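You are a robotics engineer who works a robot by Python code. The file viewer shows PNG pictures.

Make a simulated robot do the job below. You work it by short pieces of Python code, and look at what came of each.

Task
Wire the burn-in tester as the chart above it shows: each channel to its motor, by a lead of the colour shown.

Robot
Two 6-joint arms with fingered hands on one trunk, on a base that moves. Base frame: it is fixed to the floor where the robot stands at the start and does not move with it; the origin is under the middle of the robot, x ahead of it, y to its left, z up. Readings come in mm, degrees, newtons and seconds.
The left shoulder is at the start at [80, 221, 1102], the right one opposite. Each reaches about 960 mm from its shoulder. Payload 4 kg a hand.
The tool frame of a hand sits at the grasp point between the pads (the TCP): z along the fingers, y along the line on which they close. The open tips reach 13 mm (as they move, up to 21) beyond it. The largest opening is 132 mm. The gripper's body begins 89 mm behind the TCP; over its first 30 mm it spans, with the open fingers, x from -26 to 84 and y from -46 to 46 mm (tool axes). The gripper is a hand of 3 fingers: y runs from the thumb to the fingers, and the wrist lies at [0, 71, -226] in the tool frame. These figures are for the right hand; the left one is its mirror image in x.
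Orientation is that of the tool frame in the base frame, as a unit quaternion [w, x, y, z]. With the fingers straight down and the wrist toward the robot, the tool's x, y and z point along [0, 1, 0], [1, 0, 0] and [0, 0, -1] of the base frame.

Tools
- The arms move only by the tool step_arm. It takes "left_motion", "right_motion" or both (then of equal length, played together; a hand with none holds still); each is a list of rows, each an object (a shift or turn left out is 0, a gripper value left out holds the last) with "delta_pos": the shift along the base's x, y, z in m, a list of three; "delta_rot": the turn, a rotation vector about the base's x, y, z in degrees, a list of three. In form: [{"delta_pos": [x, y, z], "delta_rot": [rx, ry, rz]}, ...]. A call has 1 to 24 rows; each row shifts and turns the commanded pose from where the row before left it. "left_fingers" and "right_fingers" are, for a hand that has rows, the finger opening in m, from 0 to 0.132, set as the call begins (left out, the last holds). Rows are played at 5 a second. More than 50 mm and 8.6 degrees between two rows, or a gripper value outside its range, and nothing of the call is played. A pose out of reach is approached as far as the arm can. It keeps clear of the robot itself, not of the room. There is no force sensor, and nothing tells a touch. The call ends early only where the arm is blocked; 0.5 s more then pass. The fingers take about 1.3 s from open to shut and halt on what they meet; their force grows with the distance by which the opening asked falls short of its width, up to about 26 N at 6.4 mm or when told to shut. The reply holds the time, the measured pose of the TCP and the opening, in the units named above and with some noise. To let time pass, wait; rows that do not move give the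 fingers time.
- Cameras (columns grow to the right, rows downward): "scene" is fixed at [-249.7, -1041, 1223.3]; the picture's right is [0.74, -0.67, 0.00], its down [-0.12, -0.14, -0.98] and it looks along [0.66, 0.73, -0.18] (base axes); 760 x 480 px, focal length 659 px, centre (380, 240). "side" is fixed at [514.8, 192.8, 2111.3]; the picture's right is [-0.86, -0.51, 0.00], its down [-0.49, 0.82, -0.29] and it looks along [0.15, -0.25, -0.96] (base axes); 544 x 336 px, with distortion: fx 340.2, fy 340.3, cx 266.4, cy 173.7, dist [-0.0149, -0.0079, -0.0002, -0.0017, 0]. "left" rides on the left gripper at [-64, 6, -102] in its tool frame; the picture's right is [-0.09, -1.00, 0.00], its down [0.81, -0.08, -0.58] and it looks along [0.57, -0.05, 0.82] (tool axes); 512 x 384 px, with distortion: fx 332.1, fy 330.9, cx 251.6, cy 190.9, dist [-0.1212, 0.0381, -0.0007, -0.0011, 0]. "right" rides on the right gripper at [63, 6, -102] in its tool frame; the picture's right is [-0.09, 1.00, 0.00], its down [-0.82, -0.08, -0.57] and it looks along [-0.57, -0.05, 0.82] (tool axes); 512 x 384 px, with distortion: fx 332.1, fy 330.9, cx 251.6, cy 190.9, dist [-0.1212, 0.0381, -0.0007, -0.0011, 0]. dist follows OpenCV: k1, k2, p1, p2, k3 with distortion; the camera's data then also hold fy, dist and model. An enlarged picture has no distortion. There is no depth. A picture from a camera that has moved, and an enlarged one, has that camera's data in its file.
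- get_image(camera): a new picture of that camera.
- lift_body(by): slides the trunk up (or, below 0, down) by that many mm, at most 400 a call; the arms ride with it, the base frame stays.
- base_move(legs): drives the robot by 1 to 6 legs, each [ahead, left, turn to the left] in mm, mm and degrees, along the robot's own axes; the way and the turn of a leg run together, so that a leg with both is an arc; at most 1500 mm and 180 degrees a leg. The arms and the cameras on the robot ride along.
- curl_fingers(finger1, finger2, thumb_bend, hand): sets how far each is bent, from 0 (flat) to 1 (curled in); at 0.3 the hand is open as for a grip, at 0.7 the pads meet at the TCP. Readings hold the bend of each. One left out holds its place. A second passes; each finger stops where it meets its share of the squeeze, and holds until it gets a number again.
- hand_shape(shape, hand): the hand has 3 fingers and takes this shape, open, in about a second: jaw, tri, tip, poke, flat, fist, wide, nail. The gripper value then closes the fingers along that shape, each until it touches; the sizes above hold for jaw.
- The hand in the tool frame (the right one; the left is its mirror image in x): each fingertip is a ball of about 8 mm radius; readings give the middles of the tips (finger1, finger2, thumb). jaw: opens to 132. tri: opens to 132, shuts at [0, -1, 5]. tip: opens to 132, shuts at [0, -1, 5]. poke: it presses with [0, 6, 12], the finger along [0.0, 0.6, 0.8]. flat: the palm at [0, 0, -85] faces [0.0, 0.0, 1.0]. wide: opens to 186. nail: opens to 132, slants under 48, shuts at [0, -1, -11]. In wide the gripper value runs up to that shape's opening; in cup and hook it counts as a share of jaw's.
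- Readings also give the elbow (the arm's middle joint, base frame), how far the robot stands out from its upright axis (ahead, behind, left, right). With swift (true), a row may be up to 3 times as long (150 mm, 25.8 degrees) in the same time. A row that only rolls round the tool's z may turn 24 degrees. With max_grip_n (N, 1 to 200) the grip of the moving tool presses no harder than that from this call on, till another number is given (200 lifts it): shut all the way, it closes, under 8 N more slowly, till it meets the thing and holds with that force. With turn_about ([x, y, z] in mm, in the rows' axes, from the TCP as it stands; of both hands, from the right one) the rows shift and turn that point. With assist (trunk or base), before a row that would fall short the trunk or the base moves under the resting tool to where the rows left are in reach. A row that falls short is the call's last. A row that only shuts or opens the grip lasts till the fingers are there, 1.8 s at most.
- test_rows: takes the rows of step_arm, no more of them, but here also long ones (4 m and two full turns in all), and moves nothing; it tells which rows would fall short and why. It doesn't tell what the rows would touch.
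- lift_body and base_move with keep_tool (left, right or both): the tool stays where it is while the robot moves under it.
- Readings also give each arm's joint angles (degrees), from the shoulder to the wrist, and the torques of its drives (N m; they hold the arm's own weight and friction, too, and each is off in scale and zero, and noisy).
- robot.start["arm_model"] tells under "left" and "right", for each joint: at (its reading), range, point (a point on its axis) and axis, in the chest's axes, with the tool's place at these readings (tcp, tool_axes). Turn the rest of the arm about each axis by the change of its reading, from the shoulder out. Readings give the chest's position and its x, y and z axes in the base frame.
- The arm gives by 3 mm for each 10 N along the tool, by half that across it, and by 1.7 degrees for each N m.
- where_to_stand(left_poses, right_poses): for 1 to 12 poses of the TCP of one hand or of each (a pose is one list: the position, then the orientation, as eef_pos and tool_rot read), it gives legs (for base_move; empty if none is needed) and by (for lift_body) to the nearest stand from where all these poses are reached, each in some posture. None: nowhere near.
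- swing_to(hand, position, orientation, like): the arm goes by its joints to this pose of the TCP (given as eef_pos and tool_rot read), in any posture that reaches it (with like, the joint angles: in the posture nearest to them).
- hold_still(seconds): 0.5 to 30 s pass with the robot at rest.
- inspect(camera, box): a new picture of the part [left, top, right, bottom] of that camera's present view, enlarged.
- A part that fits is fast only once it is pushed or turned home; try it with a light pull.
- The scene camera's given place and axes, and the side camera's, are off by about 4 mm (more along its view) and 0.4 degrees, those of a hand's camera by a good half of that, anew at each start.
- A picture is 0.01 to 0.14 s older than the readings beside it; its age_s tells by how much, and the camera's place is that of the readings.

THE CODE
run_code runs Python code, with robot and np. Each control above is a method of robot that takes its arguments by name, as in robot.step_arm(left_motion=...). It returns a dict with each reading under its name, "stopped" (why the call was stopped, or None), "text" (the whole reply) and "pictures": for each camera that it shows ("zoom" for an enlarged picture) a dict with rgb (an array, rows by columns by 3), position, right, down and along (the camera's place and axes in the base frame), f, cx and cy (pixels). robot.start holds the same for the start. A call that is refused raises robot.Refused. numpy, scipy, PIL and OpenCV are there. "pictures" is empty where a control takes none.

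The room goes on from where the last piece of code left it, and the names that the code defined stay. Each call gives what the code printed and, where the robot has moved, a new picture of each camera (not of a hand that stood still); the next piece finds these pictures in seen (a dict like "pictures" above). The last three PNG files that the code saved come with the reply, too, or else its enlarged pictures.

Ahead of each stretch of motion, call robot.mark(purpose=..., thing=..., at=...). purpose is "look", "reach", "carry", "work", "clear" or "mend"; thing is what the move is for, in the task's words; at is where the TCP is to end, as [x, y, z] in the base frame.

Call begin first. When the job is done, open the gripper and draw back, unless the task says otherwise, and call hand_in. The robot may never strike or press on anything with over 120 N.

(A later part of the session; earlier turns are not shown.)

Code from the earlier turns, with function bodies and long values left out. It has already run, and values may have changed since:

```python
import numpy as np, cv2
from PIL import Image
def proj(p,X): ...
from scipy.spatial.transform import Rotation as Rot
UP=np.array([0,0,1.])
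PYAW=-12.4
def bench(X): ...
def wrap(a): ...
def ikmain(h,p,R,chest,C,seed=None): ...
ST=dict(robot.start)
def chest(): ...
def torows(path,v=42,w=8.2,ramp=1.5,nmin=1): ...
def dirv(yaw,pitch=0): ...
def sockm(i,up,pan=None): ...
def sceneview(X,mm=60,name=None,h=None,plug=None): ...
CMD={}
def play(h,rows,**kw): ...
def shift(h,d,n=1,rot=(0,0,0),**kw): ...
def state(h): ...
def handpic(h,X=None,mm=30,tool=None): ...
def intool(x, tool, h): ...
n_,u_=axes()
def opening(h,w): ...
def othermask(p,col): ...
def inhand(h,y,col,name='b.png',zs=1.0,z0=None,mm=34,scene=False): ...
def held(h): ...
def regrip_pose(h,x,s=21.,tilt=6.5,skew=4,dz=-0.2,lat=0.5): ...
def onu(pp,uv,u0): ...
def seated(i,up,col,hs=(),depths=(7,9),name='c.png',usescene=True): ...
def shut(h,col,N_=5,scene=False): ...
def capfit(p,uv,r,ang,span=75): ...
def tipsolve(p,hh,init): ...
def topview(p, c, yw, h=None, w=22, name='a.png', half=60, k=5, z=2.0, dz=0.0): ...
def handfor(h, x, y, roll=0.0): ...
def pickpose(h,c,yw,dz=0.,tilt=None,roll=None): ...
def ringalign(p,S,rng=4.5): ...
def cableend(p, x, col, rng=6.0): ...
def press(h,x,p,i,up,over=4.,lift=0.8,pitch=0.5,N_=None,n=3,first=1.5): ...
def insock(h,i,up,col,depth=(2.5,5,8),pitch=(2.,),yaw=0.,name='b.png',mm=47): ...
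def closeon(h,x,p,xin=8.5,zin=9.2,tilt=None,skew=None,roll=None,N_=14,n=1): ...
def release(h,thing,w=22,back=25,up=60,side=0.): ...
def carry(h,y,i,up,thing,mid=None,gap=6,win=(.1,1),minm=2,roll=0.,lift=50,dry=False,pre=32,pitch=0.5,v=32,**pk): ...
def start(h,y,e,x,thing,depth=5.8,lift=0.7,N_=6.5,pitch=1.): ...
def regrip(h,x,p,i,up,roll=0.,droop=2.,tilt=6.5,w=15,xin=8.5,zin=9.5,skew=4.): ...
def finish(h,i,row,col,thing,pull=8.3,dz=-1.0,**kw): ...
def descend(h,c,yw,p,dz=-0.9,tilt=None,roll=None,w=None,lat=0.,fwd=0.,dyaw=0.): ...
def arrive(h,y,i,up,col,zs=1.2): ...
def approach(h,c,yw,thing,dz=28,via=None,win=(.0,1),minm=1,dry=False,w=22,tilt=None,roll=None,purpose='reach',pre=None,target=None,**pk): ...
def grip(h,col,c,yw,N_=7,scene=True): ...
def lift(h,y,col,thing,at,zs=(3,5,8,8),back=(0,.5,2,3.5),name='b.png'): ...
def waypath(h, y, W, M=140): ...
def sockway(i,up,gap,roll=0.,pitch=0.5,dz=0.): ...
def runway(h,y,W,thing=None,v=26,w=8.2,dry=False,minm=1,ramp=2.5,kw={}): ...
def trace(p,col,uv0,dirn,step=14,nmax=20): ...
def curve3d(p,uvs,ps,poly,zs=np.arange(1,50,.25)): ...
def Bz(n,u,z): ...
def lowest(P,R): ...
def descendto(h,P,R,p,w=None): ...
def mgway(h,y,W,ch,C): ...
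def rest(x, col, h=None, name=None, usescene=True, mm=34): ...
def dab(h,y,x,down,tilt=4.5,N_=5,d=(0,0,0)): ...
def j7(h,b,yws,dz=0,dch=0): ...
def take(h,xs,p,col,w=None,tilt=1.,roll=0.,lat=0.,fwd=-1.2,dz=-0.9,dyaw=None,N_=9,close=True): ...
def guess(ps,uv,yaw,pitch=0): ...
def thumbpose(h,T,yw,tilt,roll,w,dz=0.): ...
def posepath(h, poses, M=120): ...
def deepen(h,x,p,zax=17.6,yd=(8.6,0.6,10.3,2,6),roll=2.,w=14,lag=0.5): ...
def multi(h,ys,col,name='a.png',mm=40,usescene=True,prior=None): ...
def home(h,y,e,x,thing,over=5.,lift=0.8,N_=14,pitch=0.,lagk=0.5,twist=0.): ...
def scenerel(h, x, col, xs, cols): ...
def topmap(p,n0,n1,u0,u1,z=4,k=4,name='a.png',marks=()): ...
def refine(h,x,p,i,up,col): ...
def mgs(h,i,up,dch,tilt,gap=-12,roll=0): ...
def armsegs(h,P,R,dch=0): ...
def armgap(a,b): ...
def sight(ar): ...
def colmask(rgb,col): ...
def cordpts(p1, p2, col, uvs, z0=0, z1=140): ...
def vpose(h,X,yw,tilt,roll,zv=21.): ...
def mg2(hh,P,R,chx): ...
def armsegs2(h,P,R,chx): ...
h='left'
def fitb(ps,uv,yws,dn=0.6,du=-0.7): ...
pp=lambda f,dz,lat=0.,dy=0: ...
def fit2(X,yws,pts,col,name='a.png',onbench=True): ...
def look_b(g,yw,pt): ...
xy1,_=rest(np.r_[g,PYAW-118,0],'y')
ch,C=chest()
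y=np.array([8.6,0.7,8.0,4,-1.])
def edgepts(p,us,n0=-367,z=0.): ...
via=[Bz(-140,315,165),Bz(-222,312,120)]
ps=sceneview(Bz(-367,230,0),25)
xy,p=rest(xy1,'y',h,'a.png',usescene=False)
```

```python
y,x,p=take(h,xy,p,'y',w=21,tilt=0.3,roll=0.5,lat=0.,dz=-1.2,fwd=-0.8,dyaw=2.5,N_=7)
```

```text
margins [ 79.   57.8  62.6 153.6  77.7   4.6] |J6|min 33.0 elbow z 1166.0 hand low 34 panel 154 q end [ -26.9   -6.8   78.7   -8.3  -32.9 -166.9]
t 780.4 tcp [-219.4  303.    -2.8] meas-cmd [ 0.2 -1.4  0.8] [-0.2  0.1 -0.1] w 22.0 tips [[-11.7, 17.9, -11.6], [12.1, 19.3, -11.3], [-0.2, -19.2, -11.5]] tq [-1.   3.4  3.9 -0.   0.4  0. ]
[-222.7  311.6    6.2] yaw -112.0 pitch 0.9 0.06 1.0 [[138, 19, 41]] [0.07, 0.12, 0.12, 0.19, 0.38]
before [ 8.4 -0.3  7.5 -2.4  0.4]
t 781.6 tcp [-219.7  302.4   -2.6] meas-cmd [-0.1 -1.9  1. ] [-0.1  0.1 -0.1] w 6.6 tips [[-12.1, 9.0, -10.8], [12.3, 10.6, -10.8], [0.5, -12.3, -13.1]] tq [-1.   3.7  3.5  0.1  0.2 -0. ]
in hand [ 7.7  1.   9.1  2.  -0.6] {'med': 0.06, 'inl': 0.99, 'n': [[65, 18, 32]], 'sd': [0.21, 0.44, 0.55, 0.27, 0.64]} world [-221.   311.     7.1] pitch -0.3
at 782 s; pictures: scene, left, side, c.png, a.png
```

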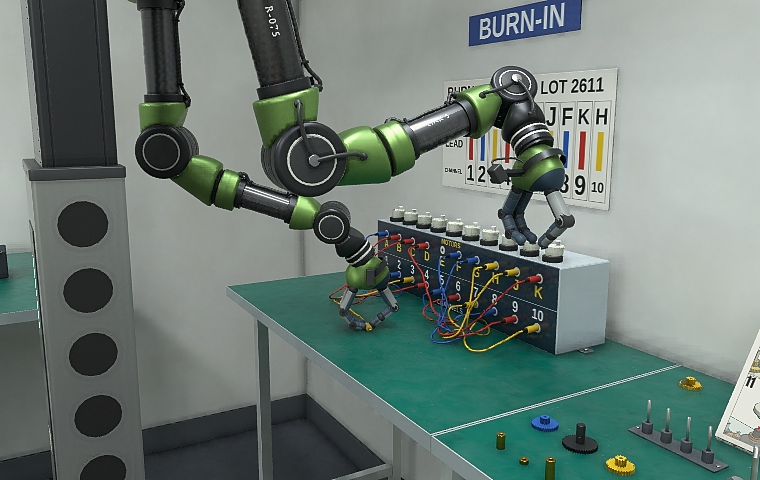

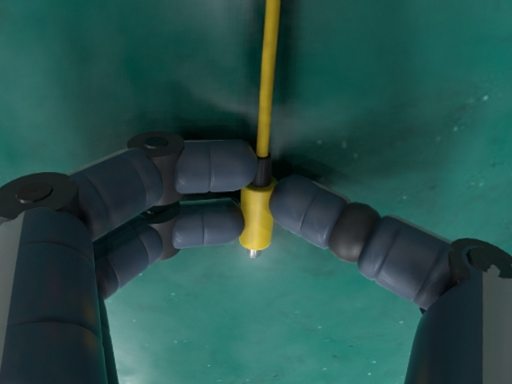

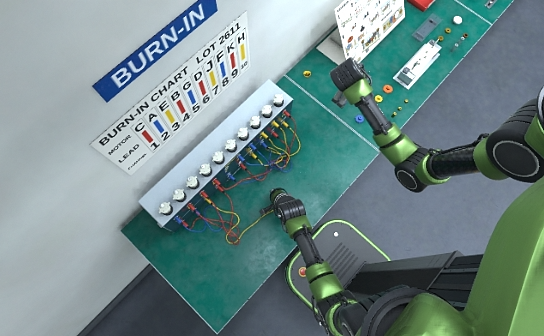

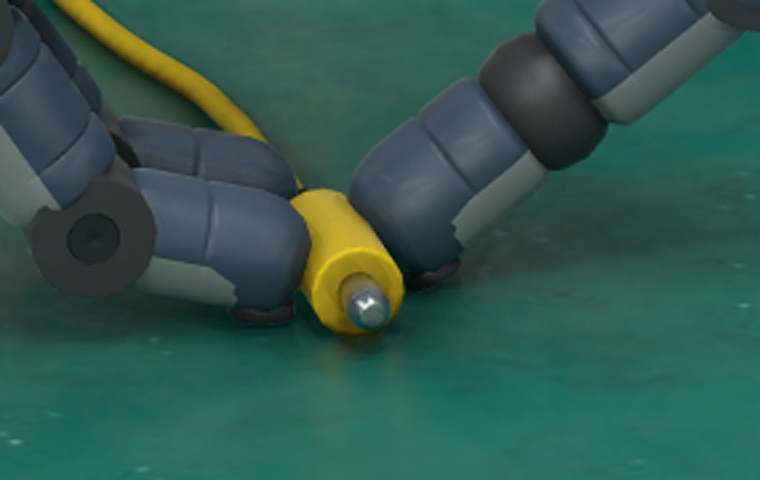

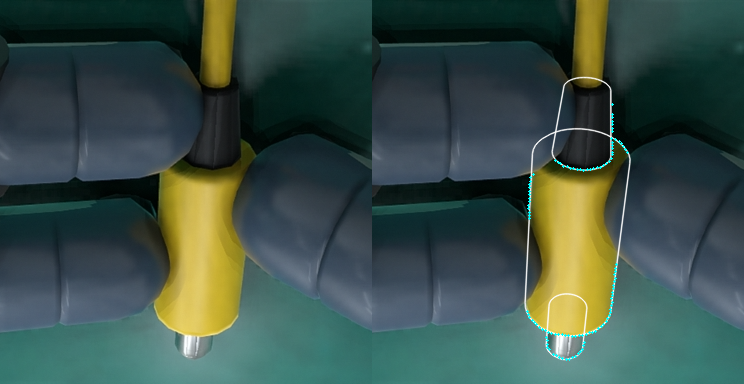

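```python
y=np.array([8.1,1.0,8.4,2.5,-0.6])
W=[[-224,311,14,-103,0,1],[-268,290,20,-98,0,4],[-330,252,20,-91,0,9],[-362.5,235,11.5,-84,0,12]]
print(mgway(h,y,W,ch,C))
path=waypath(h,y,W);rows=torows(path,v=15,w=6,ramp=2.5);print(len(rows));print(robot.test_rows(left_motion=rows[:24])['text'][:300])
runway(h,y,W,'yellow lead for motor E',v=15,w=6)
y,x,p=inhand(h,y,'y',name=None,z0=7.8)
ps=sceneview(x[:3],32,'b.png');ph=handpic(h,X=x[:3]-5*UP,mm=45);Image.fromarray(ph['rgb']).save('a.png')
print(edgepts(ph,[195,200,205,262,268,274],n0=-366))
```

```text
[(13, -33, -158), (29, -32, -142), (37, -33, -111), (34, -44, -86)]
14
every row is in reach
left fingertips at the last pose, as now bent (base frame): [[474.0, 56.0, 812.0], [468.0, 32.0, 812.0], [492.0, 41.0, 819.0]]
margins [ 57.6  34.6  51.9 101.3  70.1  17.3] |J6|min 31.0 elbow z 1166.0 hand low 29 panel 154 q end [-49.4 -31.4  93.7 -62.7 -44.9 -86.8]
t 784.9 tcp [-361.8  225.6    3.6] meas-cmd [ 0.4 -1.3  0.5] [-0.3  0.4 -0.3] w 5.8 tips [[-12.1, 9.0, -10.8], [12.3, 10.6, -10.8], [0.5, -12.3, -13.1]] tq [-1.9 -2.8  4.2 -0.2  0.   0. ]
held True
in hand [8.2 0.8 8.2 2.2 0.3] {'med': 0.06, 'inl': 1.0, 'n': [[64, 20, 35]], 'sd': [0.1, 0.49, 0.52, 0.28, 0.63]} world [-362.4  234.1   12.2] pitch 1.0
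[(205, np.float64(-358.8), np.float64(23.5)), (262, np.float64(-366.4), np.float64(17.5)), (268, np.float64(-366.4), np.float64(24.2)), (274, np.float64(-366.4), np.float64(22.0))]
at 785 s; pictures: scene, left, side, b.png, a.png
```

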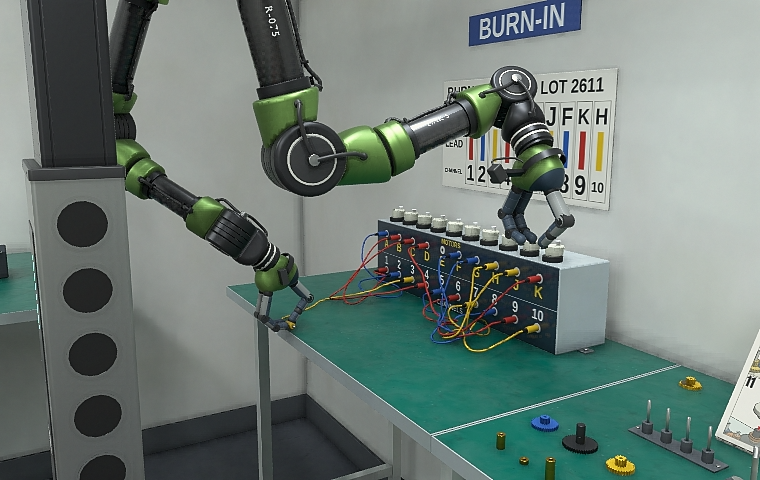

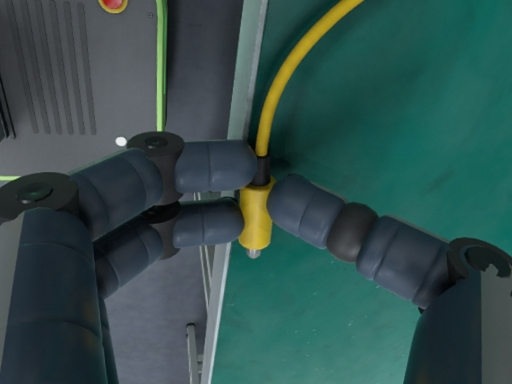

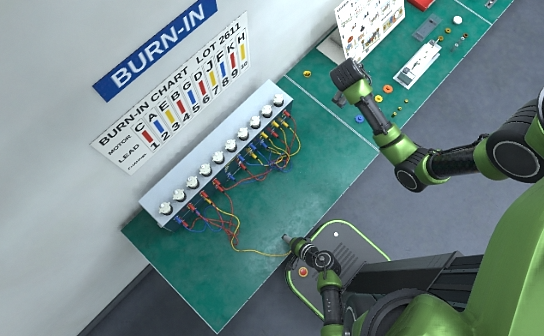

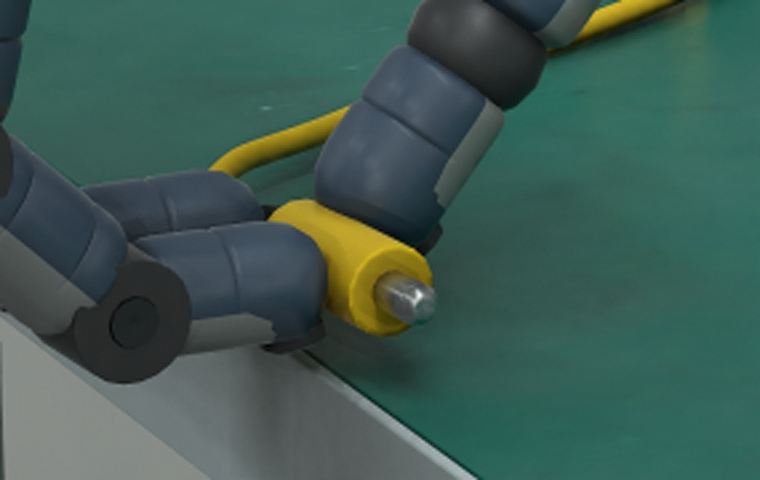

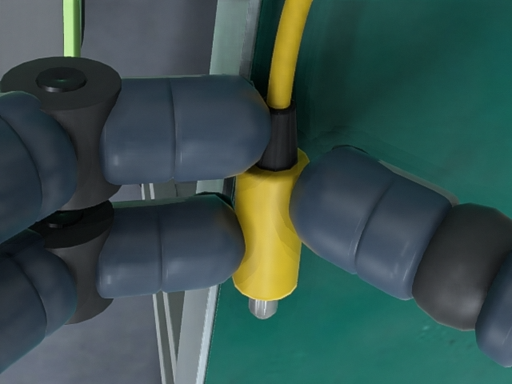

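```python
rows=[{'delta_pos':list(v/1000)} for v in (-2.0*n_-2.0*UP,-0.7*n_-2.7*UP,-1.7*UP)]
play(h,rows);state(h)
y,x,p=inhand(h,y,'y',name=None,z0=8.1);ph=handpic(h,X=x[:3]-5*UP,mm=45);print(edgepts(ph,[262,268,274],n0=-366))
ps=sceneview(x[:3],32,'b.png');Image.fromarray(ph['rgb']).save('a.png')
```

```text
t 785.8 tcp [-365.2  224.5   -2.6] meas-cmd [-0.3 -2.4  0.7] [-0.1  0.4 -0.4] w 5.8 tips [[-12.1, 9.0, -10.8], [12.3, 10.6, -10.8], [0.5, -12.3, -13.1]] tq [-2.2 -2.6  3.3  0.   0.2  0.1]
in hand [ 8.   0.9  8.5  1.9 -0.3] {'med': 0.05, 'inl': 0.99, 'n': [[63, 19, 36]], 'sd': [0.1, 0.48, 0.51, 0.27, 0.6]} world [-366.   232.9    6.9] pitch 0.3
[(262, np.float64(-366.4), np.float64(25.5)), (268, np.float64(-366.4), np.float64(25.2)), (274, np.float64(-366.4), np.float64(28.0))]
at 786 s; pictures: scene, left, side, b.png, a.png
```

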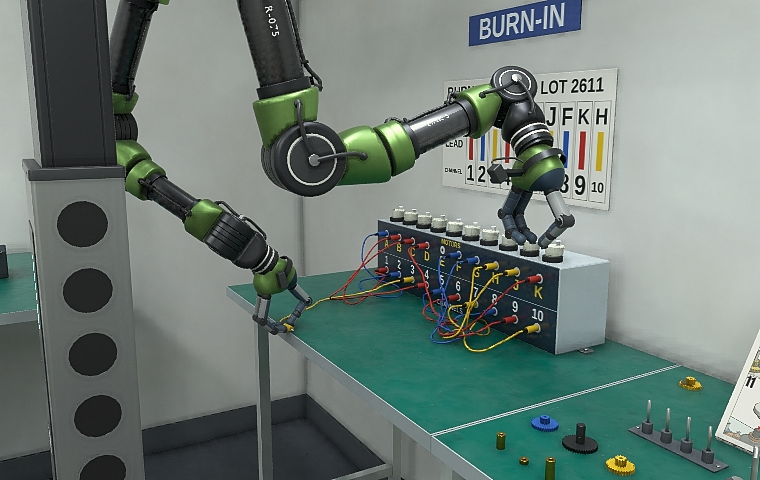

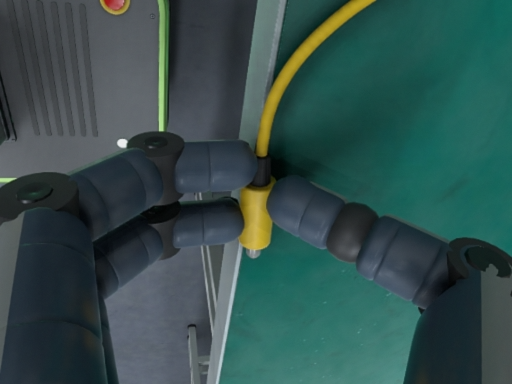

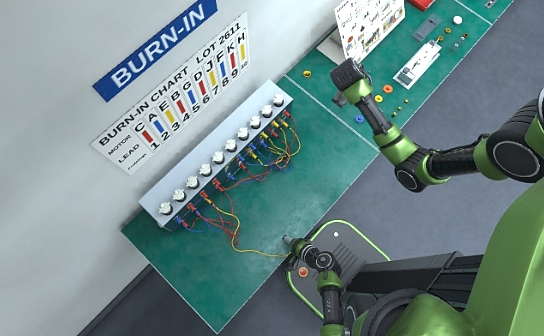

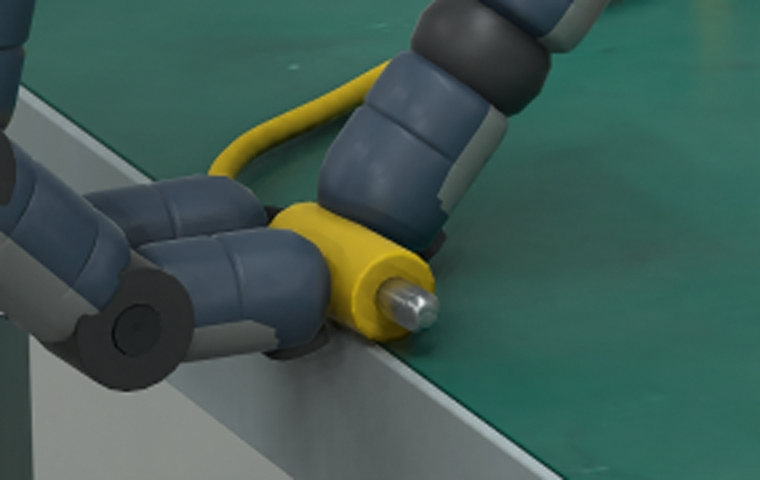

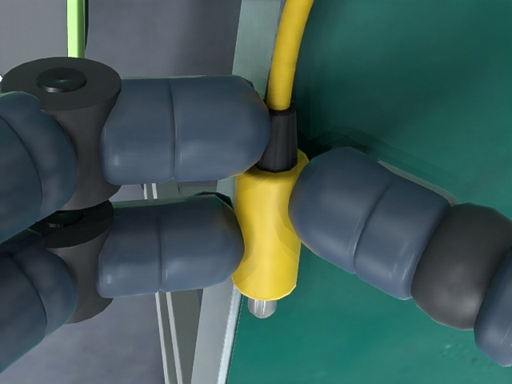

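```python
robot.mark(purpose='reach',thing='yellow lead for motor E',at=(CMD[h][0]-3*UP).round().tolist())
rows=[{'delta_pos':list(v/1000)} for v in (1.2*n_-0.8*UP,-1.2*UP,-1.2*UP,-0.9*UP)]
play(h,rows,max_grip_n=1.5,**opening(h,0));state(h)
y,x,p=inhand(h,[8.2,0.9,9.8,2,-0.3],'y',name=None,z0=9.8,zs=2);ph=handpic(h,X=x[:3]-5*UP,mm=45)
x2,p2=rest(x,'y',h,None,usescene=False);print('resting:',intool(x2,p2['tool'],h))
ps=sceneview(x[:3],32,'b.png');Image.fromarray(ph['rgb']).save('a.png')
```

```text
t 787.0 tcp [-363.4  224.6   -5.1] meas-cmd [ 0.4 -2.3  2.3] [-0.1  0.4 -0.4] w 7.1 tips [[-12.1, 9.0, -10.8], [11.5, 10.6, -11.6], [-0.1, -13.7, -11.7]] tq [-0.5 -2.4  2.6  0.2  0.5  0.1]
in hand [ 7.8  1.4  9.9  2.1 -0.6] {'med': 0.05, 'inl': 0.98, 'n': [[70, 19, 38]], 'sd': [0.11, 0.52, 0.55, 0.26, 0.62]} world [-364.8  233.6    6.6] pitch 0.1
[-364.7  234.     6.1] yaw -85.0 pitch 0.5 0.06 0.98 [[68, 19, 37]] [0.05, 0.16, 0.12, 0.24, 0.36]
resting: [ 8.2  1.4  9.4  2.  -0.1]
at 787 s; pictures: scene, side, b.png, a.png
```

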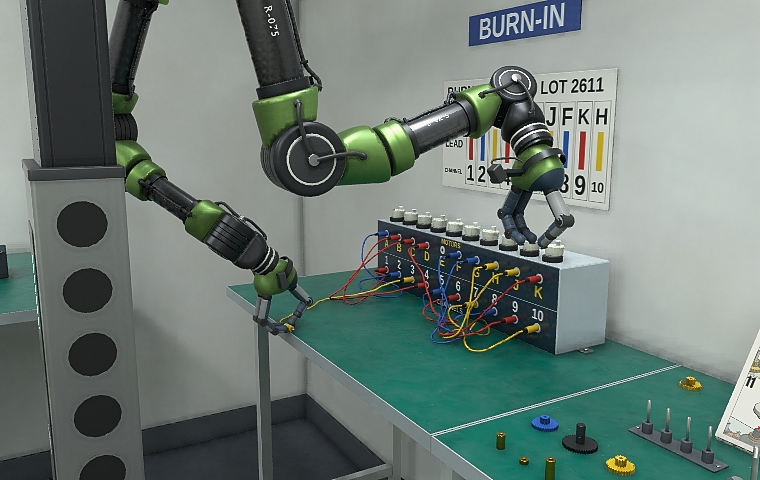

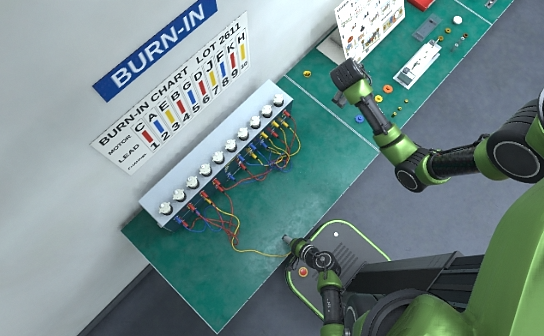

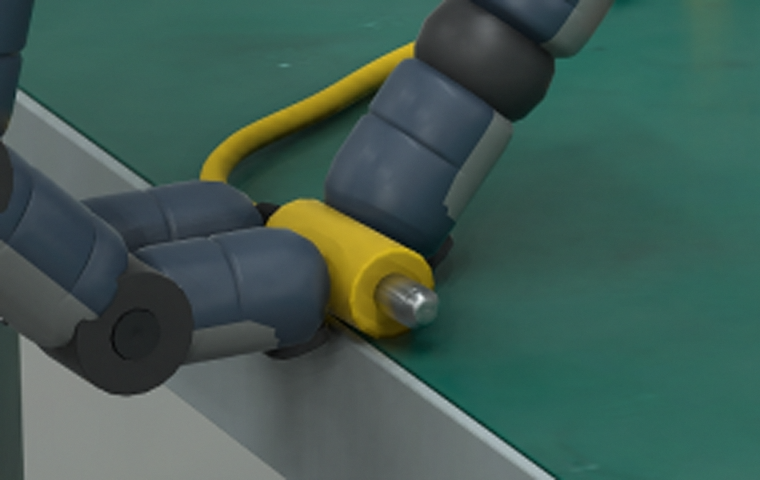

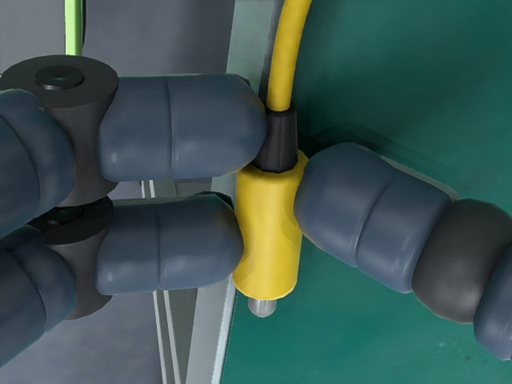

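```python
P,R=CMD[h];ax=dirv(x2[3]);t=x2[:3]-p2['tool'][0]
Q=Rot.from_rotvec(ax*4,degrees=True);dd=t-Q.apply(t)
rows=[{'delta_pos':list((dd/4-0.7*UP)/1000),'delta_rot':list(ax*1.0)}]*4+[{'delta_pos':[0,0,0]}]*2
play(h,rows,max_grip_n=1,**opening(h,0));state(h)
x2,p2=rest(x2,'y',h,None,usescene=False);print('resting:',intool(x2,p2['tool'],h))
y,x,p=inhand(h,intool(x2,p2['tool'],h),'y',name=None,zs=2);ph=handpic(h,X=x[:3]-5*UP,mm=45)
ps=sceneview(x[:3],32,'b.png');Image.fromarray(ph['rgb']).save('a.png')
```

```text
t 788.3 tcp [-362.8  228.    -6.8] meas-cmd [0.3 1.2 3.4] [-0.4  0.1 -0.1] w 8.6 tips [[-11.3, 9.2, -11.5], [12.1, 10.8, -10.9], [0.1, -12.5, -13.2]] tq [-2.1 -3.5  1.9  0.6  0.7  0.2]
[-363.6  234.4    6.2] yaw -84.3 pitch 0.8 0.07 1.0 [[67, 19, 31]] [0.06, 0.18, 0.13, 0.27, 0.38]
resting: [ 8.3  1.7 11.5  2.5 -0.2]
in hand [ 7.4  1.6 12.4  2.5 -1.1] {'med': 0.05, 'inl': 1.0, 'n': [[68, 18, 32]], 'sd': [0.16, 0.61, 0.59, 0.29, 0.65]} world [-364.   233.5    7.1] pitch -0.0
at 788 s; pictures: scene, left, side, b.png, a.png
```

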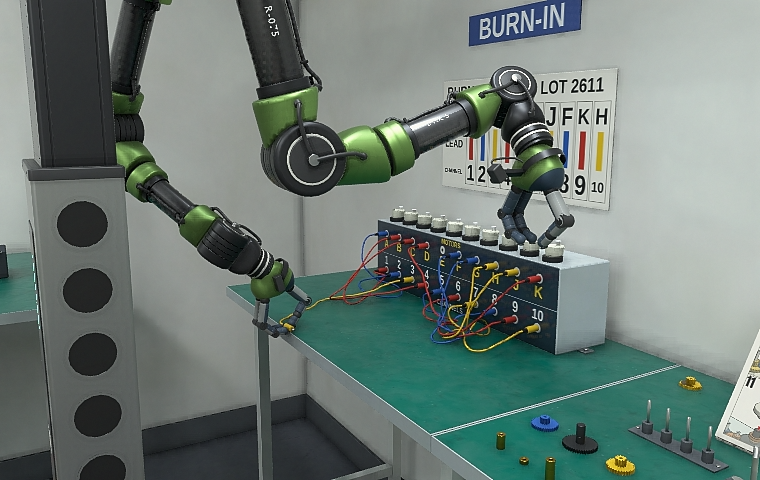

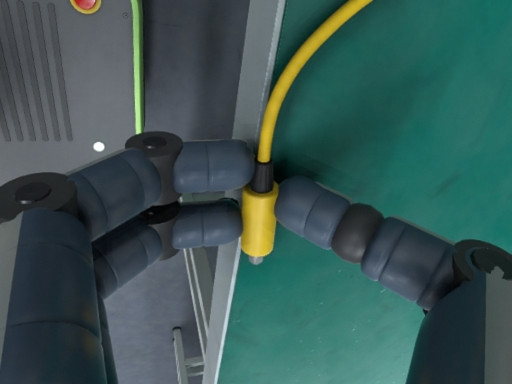

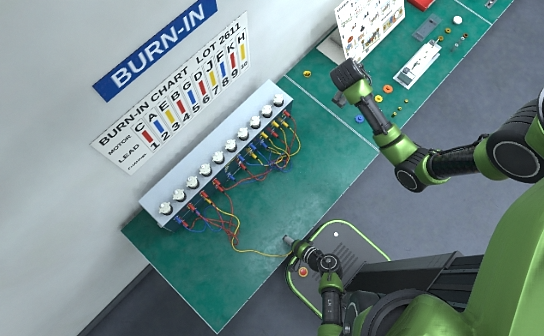

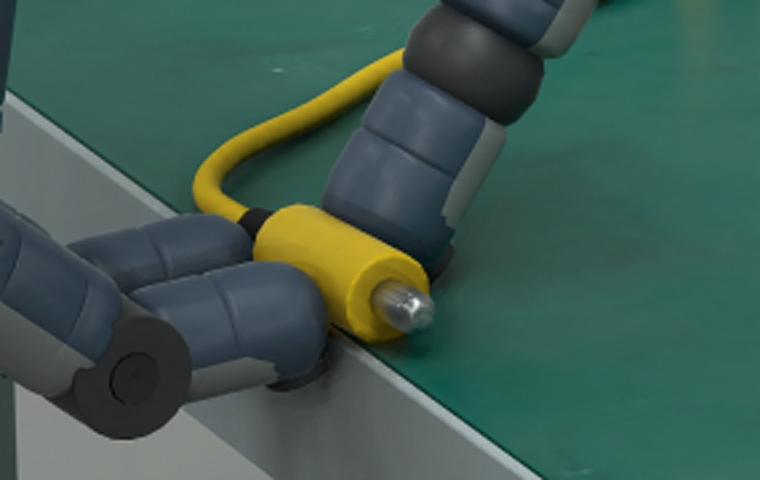

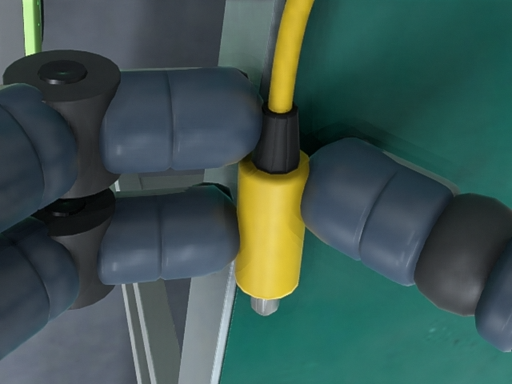

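```python
play(h,[{'delta_pos':list(v/1000)} for v in (2.0*UP,1.8*UP)])
shift(h,0.4*UP,1,max_grip_n=13,**opening(h,0));state(h)
y,x,p=inhand(h,[8.2,0.9,11.2,3,-0.5],'y',name='a.png',z0=11.2,zs=1.5)
ps=sceneview(x[:3],32,'b.png')
y2,x2,p2=fit2(x[:3],(wrap(x[3]-PYAW),),(x[4],),'y',name=None,onbench=False)
pw=sceneview(Bz(-180,180,50),240,'c.png')
```

```text
t 789.8 tcp [-363.7  225.5   -3. ] meas-cmd [-0.6 -1.4  3. ] [-0.4  0.2 -0.1] w 5.8 tips [[-11.8, 9.4, -11.1], [12.1, 10.8, -10.9], [0.5, -11.5, -13.8]] tq [-1.7 -3.4  3.8 -0.1 -0.   0. ]
in hand [ 7.4  0.9 12.   2.7 -1.3] {'med': 0.05, 'inl': 1.0, 'n': [[66, 18, 32]], 'sd': [0.14, 0.54, 0.54, 0.28, 0.62]} world [-364.6  233.     6.8] pitch -0.3
[-364.   234.1    5.5] yaw -84.0 pitch 0.6 [[68, 18, 37], [20, 10, 0]] 0.9 in hand [ 8.6  1.1 10.7  2.7 -0.4]
at 790 s; pictures: scene, side, a.png, b.png, c.png
```

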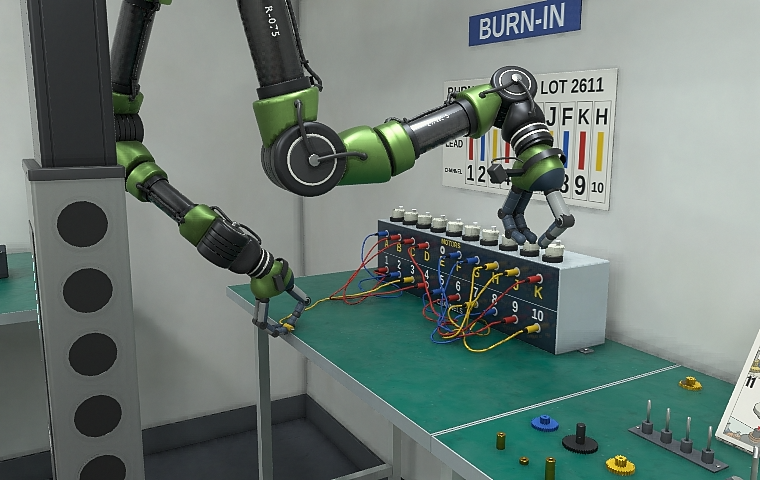

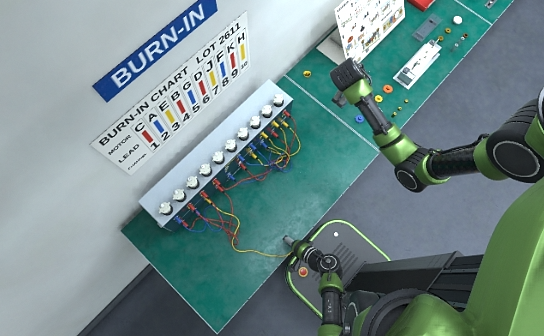

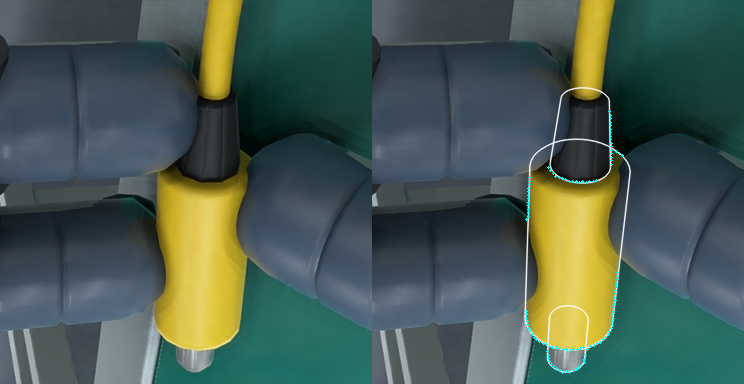

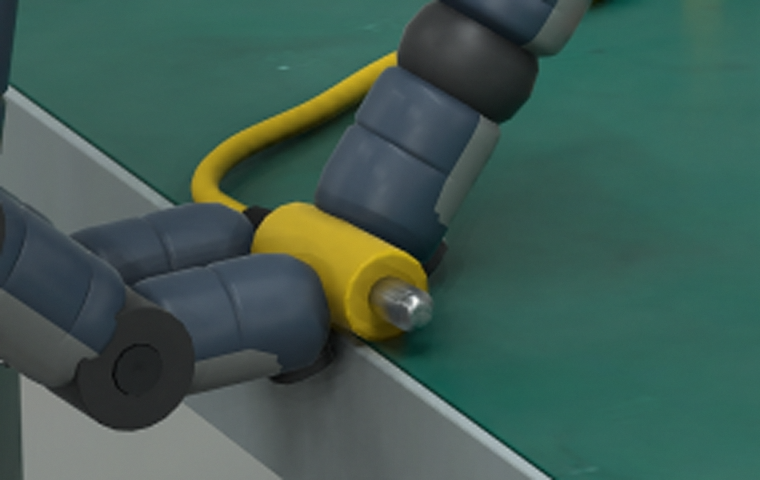

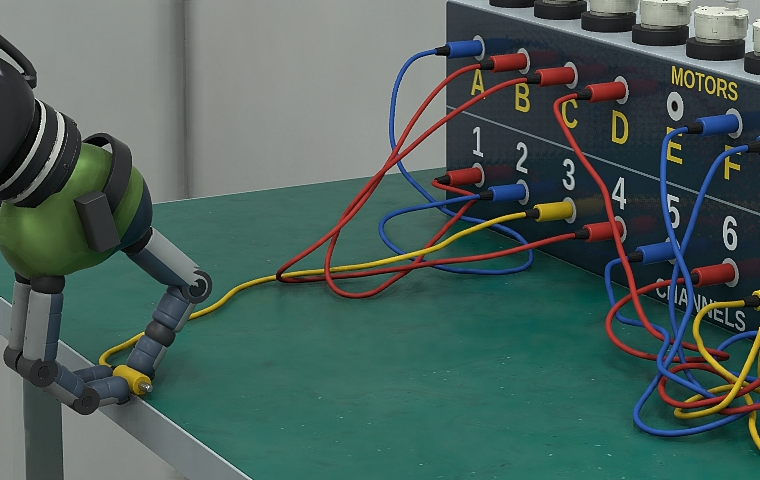

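```python
y=np.array([8.1,1.0,11.2,2.7,-0.8])
W=[[-364.5,234,22,-84,0,15],[-338,236,56,-73,0,9],[-262,242,100,-46,0,3],[-172,248,130,-19,0,0],[-102,252,139,-4,1,0],sockway(5,1,36,dz=2.5,pitch=1),sockway(5,1,8,pitch=1,dz=1)]
print(mgway(h,y,W,ch,C))
runway(h,y,W,'yellow lead for motor E',v=20,w=7)
y,e,p,x=arrive(h,y,5,1,'y')
```

```text
[(33, -47, -81), (36, -53, -96), (39, -75, -98), (21, -93, -87), (15, -99, -77), (17, -97, -72), (21, -93, -71)]
margins [ 58.7  33.9  43.2 105.1  15.6  71.5] |J6|min 48.0 elbow z 1166.0 hand low 16 panel 17 q end [-19.5  27.7  55.3 -38.6 -94.1 -71.5]
t 794.8 tcp [-34.4 251.6 122.7] meas-cmd [ 1.9 -1.7 -0.7] [-0.2 -0.  -0.1] w 5.7 tips [[-11.8, 9.4, -11.1], [11.4, 11.2, -9.7], [0.5, -11.5, -13.8]] tq [-0.9 13.8  4.8 -0.3  0.1  0.1]
held True
hole r 3.19 40 pose off [ 0.1 -0.1  0.2] ring [9.29, 0.21, -0.04] 116 depth by ring -1.3
hand  in hand [ 7.6  1.  11.   2.8 -3.5] tip-socket [-7.  -0.9 -1. ] yaw 0.0 pitch -1.6 0.05 0.94 [[63, 9, 34]]
joint in hand [ 7.6  0.9 11.1  2.8 -3.3] tip-socket [-7.1 -0.8 -0.8] yaw 0.0 pitch -1.4 0.06 0.97 [[63, 9, 34], [0, 0, 0]]
bias [ 1.5 -0.9 -1.1]
at 795 s; pictures: scene, left, side, b.png
```

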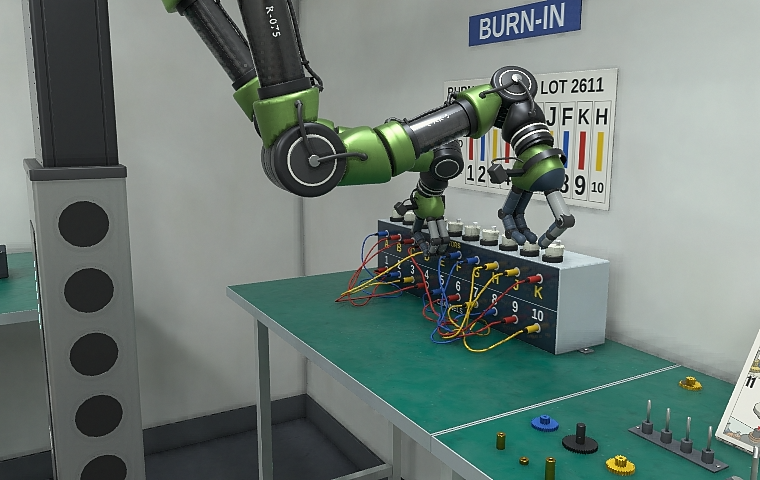

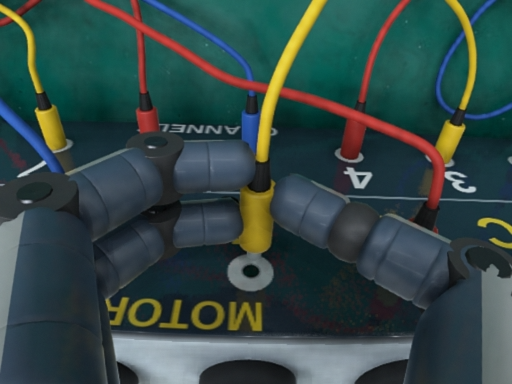

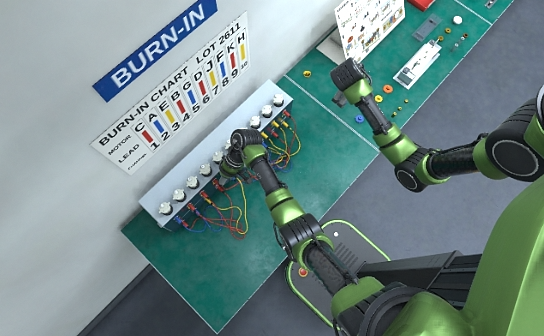

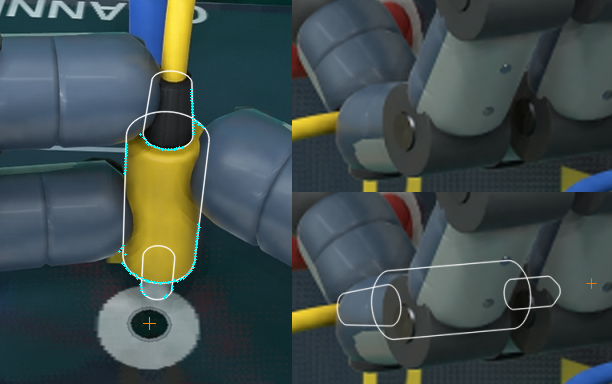

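```python
home(h,y,e,x,'yellow lead for motor E',over=5.0,lagk=0.3,pitch=0.8,lift=1.0)
xs_,es_=seated(5,1,'y',[h],usescene=False)
x,e,p=insock(h,5,1,'y',depth=[7,9],pitch=(1,))
```

```text
t 796.4 tcp [-16.9 251.8 123.1] meas-cmd [-3.3 -1.8 -0.9] [ 0.   0.  -0.2] w 5.7 tips [[-11.8, 9.4, -11.1], [11.4, 11.2, -9.7], [0.5, -11.5, -13.8]] tq [ 1.8 18.7  7.2 -1.1  2.1  1.1]
5 1 y face-socket [-0.1 -0.3  0.1] yaw -0.6 pitch 0.4 0.04 1.0 [[41, 0, 37]]
boot end [-36.6  -0.5  -0.3] [0.2, 0.2] -> gap 1.3 yaw -0.8 pitch 0.5
face-socket [-0.7 -0.2  0.2] yaw -0.8 pitch 0.6 in hand [ 7.1  0.8 10.1  2.  -3.5] axis over tips [ 0.2  0.2 -3.3] 0.1 0.92 [[42, 0, 37]] ring 12 off [ 0.5 -0.2  0.6]
at 796 s; pictures: scene, left, side, c.png, b.png
```

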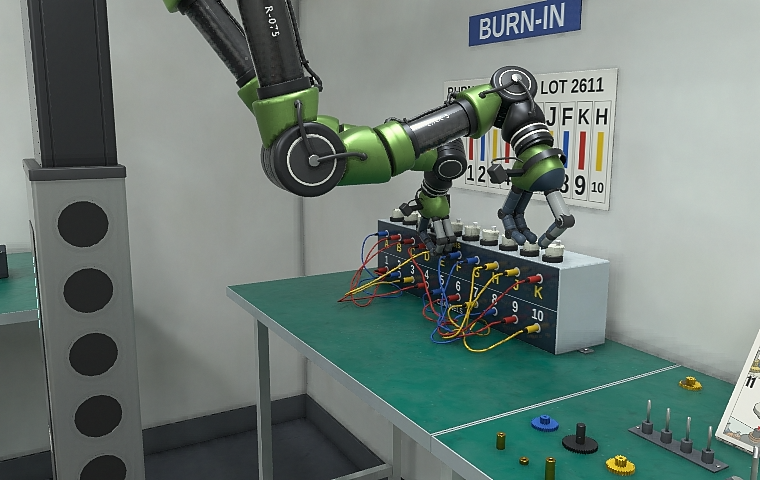

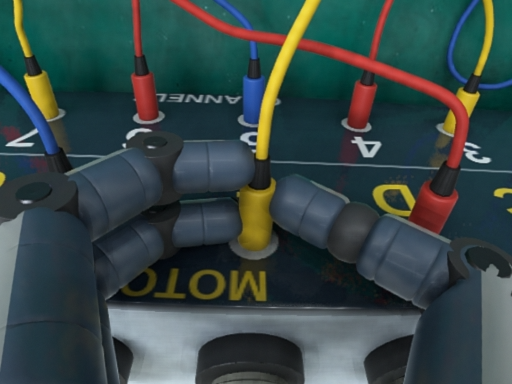

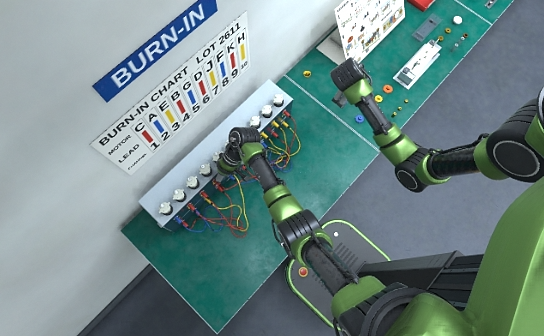

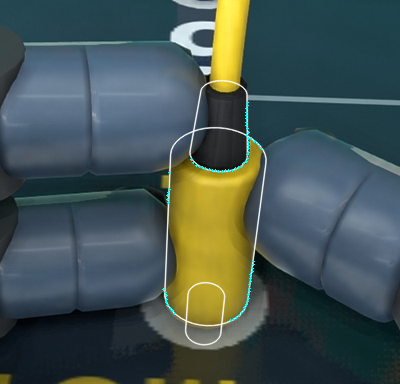

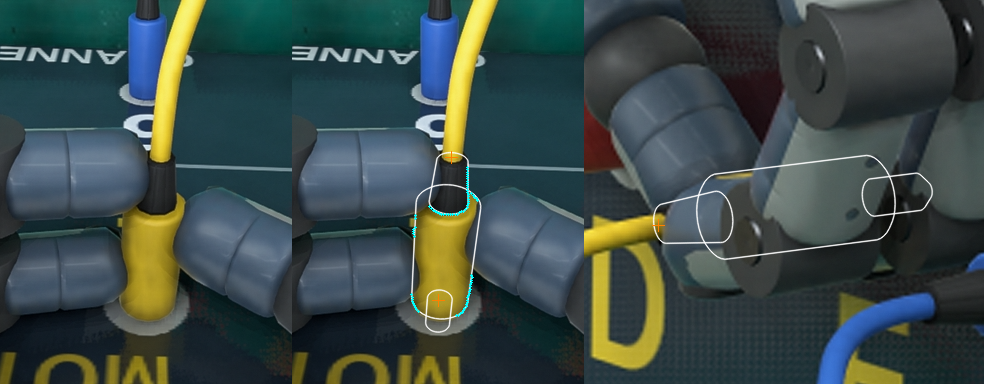

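```python
shift(h,-6.3*n_-0.5*UP-0.8*u_,2);state(h)
xs_,es_=seated(5,1,'y',[h],usescene=False,name=None)
assert es_[0]>-0.7
release(h,'yellow lead for motor E',w=19,back=70,up=62)
xs_,es_=seated(5,1,'y',[h])
pw=sceneview(Bz(-80,290,70),330,'a.png')
```

```text
t 797.3 tcp [-18.4 251.8 123.1] meas-cmd [ 1.6 -1.  -0.4] [-0.2 -0.2 -0.2] w 5.7 tips [[-11.8, 9.4, -11.1], [11.4, 11.2, -9.7], [0.5, -11.5, -13.8]] tq [ 0.6 12.5  4.6 -0.4 -0.6 -0.1]
5 1 y face-socket [-0.1 -0.3  0. ] yaw -0.7 pitch 0.2 0.05 1.0 [[42, 0, 36]]
t 798.8 tcp [-88.9 252.1 185. ] meas-cmd [ 0.  -0.7 -0.5] [-0.3 -0.3 -0. ] w 19.1 tips [[-11.5, 17.8, -11.2], [12.1, 18.1, -11.7], [0.0, -17.9, -12.0]] tq [-1.5 10.7  5.1 -0.2  0.  -0. ]
5 1 y face-socket [ 0.3 -0.2  0.2] yaw -0.6 pitch -1.2 0.04 0.98 [[85, 0, 50], [123, 0, 41]]
at 799 s; pictures: scene, left, side, c.png, a.png
```

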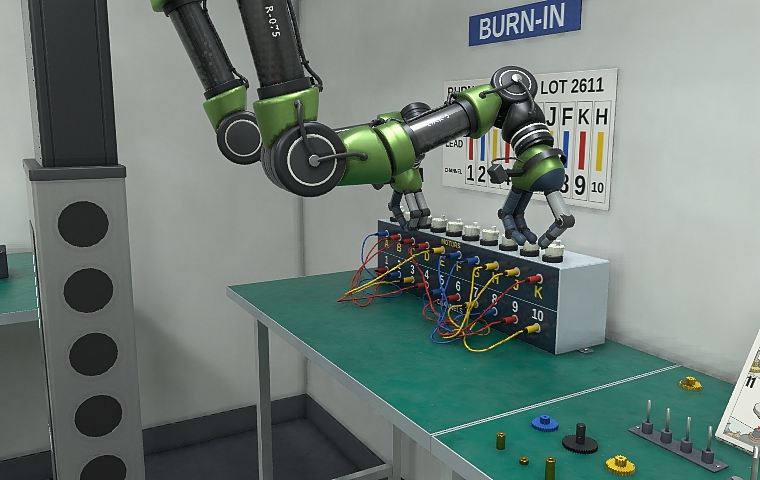

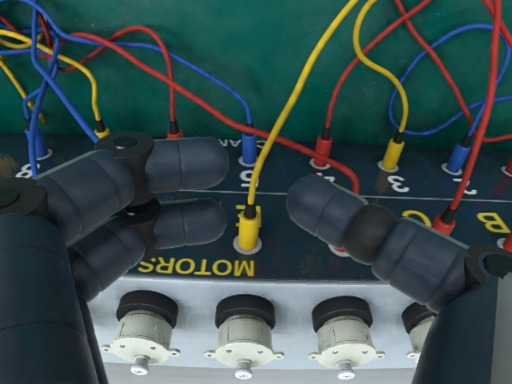

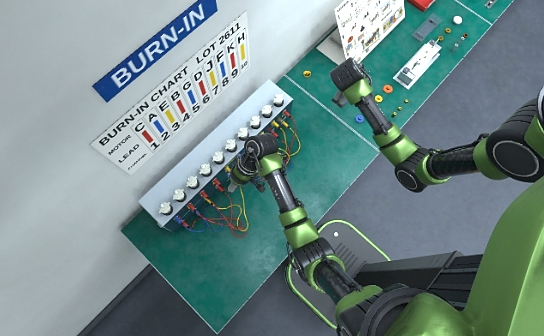

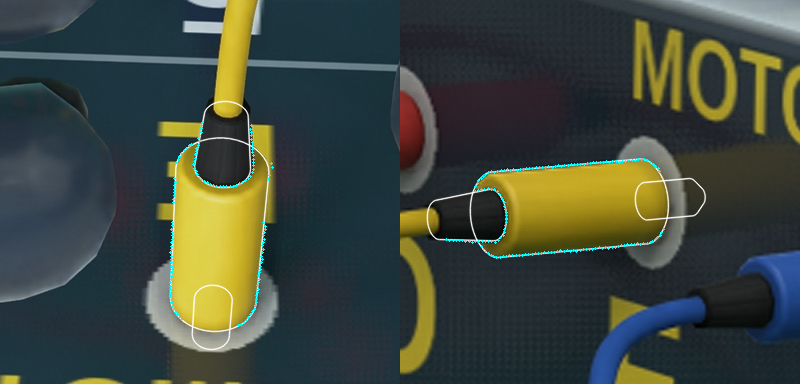

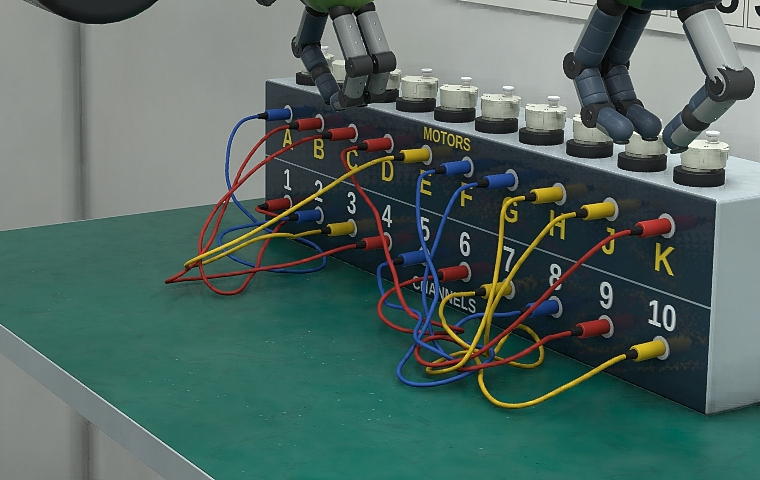

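```python
low='rbyrbrybry';upc='brrrybbyyr'
tiles={0:[],1:[]}
for up,cols in ((0,low),(1,upc)):
    for i,c_ in enumerate(cols,1):
        try: seated(i,up,c_,[],name=None)
        except Exception as ex: print(i,up,'no fit',ex)
        pz=sceneview(sockm(i,up)-14*n_,30);im=pz['rgb'][100:380,170:590].copy()
        cv2.putText(im,(str(i) if up==0 else 'ABCDEFGHJK'[i-1]),(8,34),0,1.1,(255,255,255),2)
        tiles[up].append(cv2.resize(im,(300,200),interpolation=cv2.INTER_AREA))
for up,nm in ((0,'a.png'),(1,'b.png')):
    t=tiles[up];Image.fromarray(np.vstack([np.hstack(t[:5]),np.hstack(t[5:])])).save(nm)
```

```text
1 0 r face-socket [ 0.2 -0.1  0.2] yaw 2.2 pitch 1.1 0.06 0.89 [[113, 0, 49]]
2 0 b face-socket [ 0.  -0.2  0.4] yaw 1.0 pitch -1.3 0.05 0.96 [[124, 0, 46]]
3 0 y face-socket [ 0.2 -0.2  0.4] yaw 0.7 pitch -1.4 0.05 1.0 [[124, 0, 44]]
4 0 r face-socket [ 0.4 -0.1  0.2] yaw 0.9 pitch -0.7 0.08 0.99 [[106, 0, 48]]
5 0 b face-socket [ 0.1 -0.2  0.3] yaw 2.5 pitch 0.9 0.04 0.96 [[111, 0, 45]]
6 0 r face-socket [ 0.2 -0.2  0.2] yaw 1.3 pitch 0.1 0.05 0.97 [[122, 0, 32]]
7 0 y face-socket [ 0.4 -0.3  0.4] yaw -0.2 pitch -1.3 0.05 1.0 [[85, 0, 41]]
8 0 b face-socket [-0.1 -0.1  0.2] yaw 0.1 pitch -0.9 0.09 0.97 [[97, 0, 19]]
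9 0 r face-socket [ 0.2 -0.2  0.2] yaw 0.2 pitch -0.0 0.07 1.0 [[120, 0, 49]]
10 0 y face-socket [ 0.1 -0.1  0.1] yaw 1.0 pitch 1.2 0.04 1.0 [[119, 0, 41]]
1 1 b face-socket [ 0.5 -0.1  0.2] yaw 1.3 pitch -0.4 0.11 0.84 [[124, 0, 52]]
2 1 r face-socket [ 0.4 -0.1  0.2] yaw 0.9 pitch 0.6 0.06 0.96 [[125, 0, 41]]
3 1 r face-socket [ 0.3 -0.1  0.2] yaw 0.8 pitch -0.0 0.07 0.99 [[124, 0, 41]]
4 1 r face-socket [ 0.5 -0.1  0.1] yaw 2.1 pitch 0.6 0.06 0.97 [[117, 0, 41]]
5 1 y face-socket [ 0.3 -0.1  0.2] yaw -0.8 pitch -1.2 0.04 1.0 [[123, 0, 41]]
6 1 b face-socket [ 0.3 -0.2  0.2] yaw 2.2 pitch 0.0 0.06 0.92 [[121, 0, 37]]
7 1 b face-socket [ 0.1 -0.2  0.3] yaw 0.4 pitch 0.2 0.08 0.87 [[119, 0, 38]]
8 1 y face-socket [ 0.2 -0.1  0.2] yaw 0.7 pitch -1.2 0.03 1.0 [[119, 0, 40]]
9 1 y face-socket [ 0.3 -0.1  0.1] yaw 0.9 pitch -0.2 0.06 1.0 [[120, 0, 44]]
10 1 r face-socket [ 0.1 -0.   0.1] yaw 0.6 pitch 0.4 0.08 1.0 [[116, 0, 44]]
at 799 s; pictures: a.png, b.png
```

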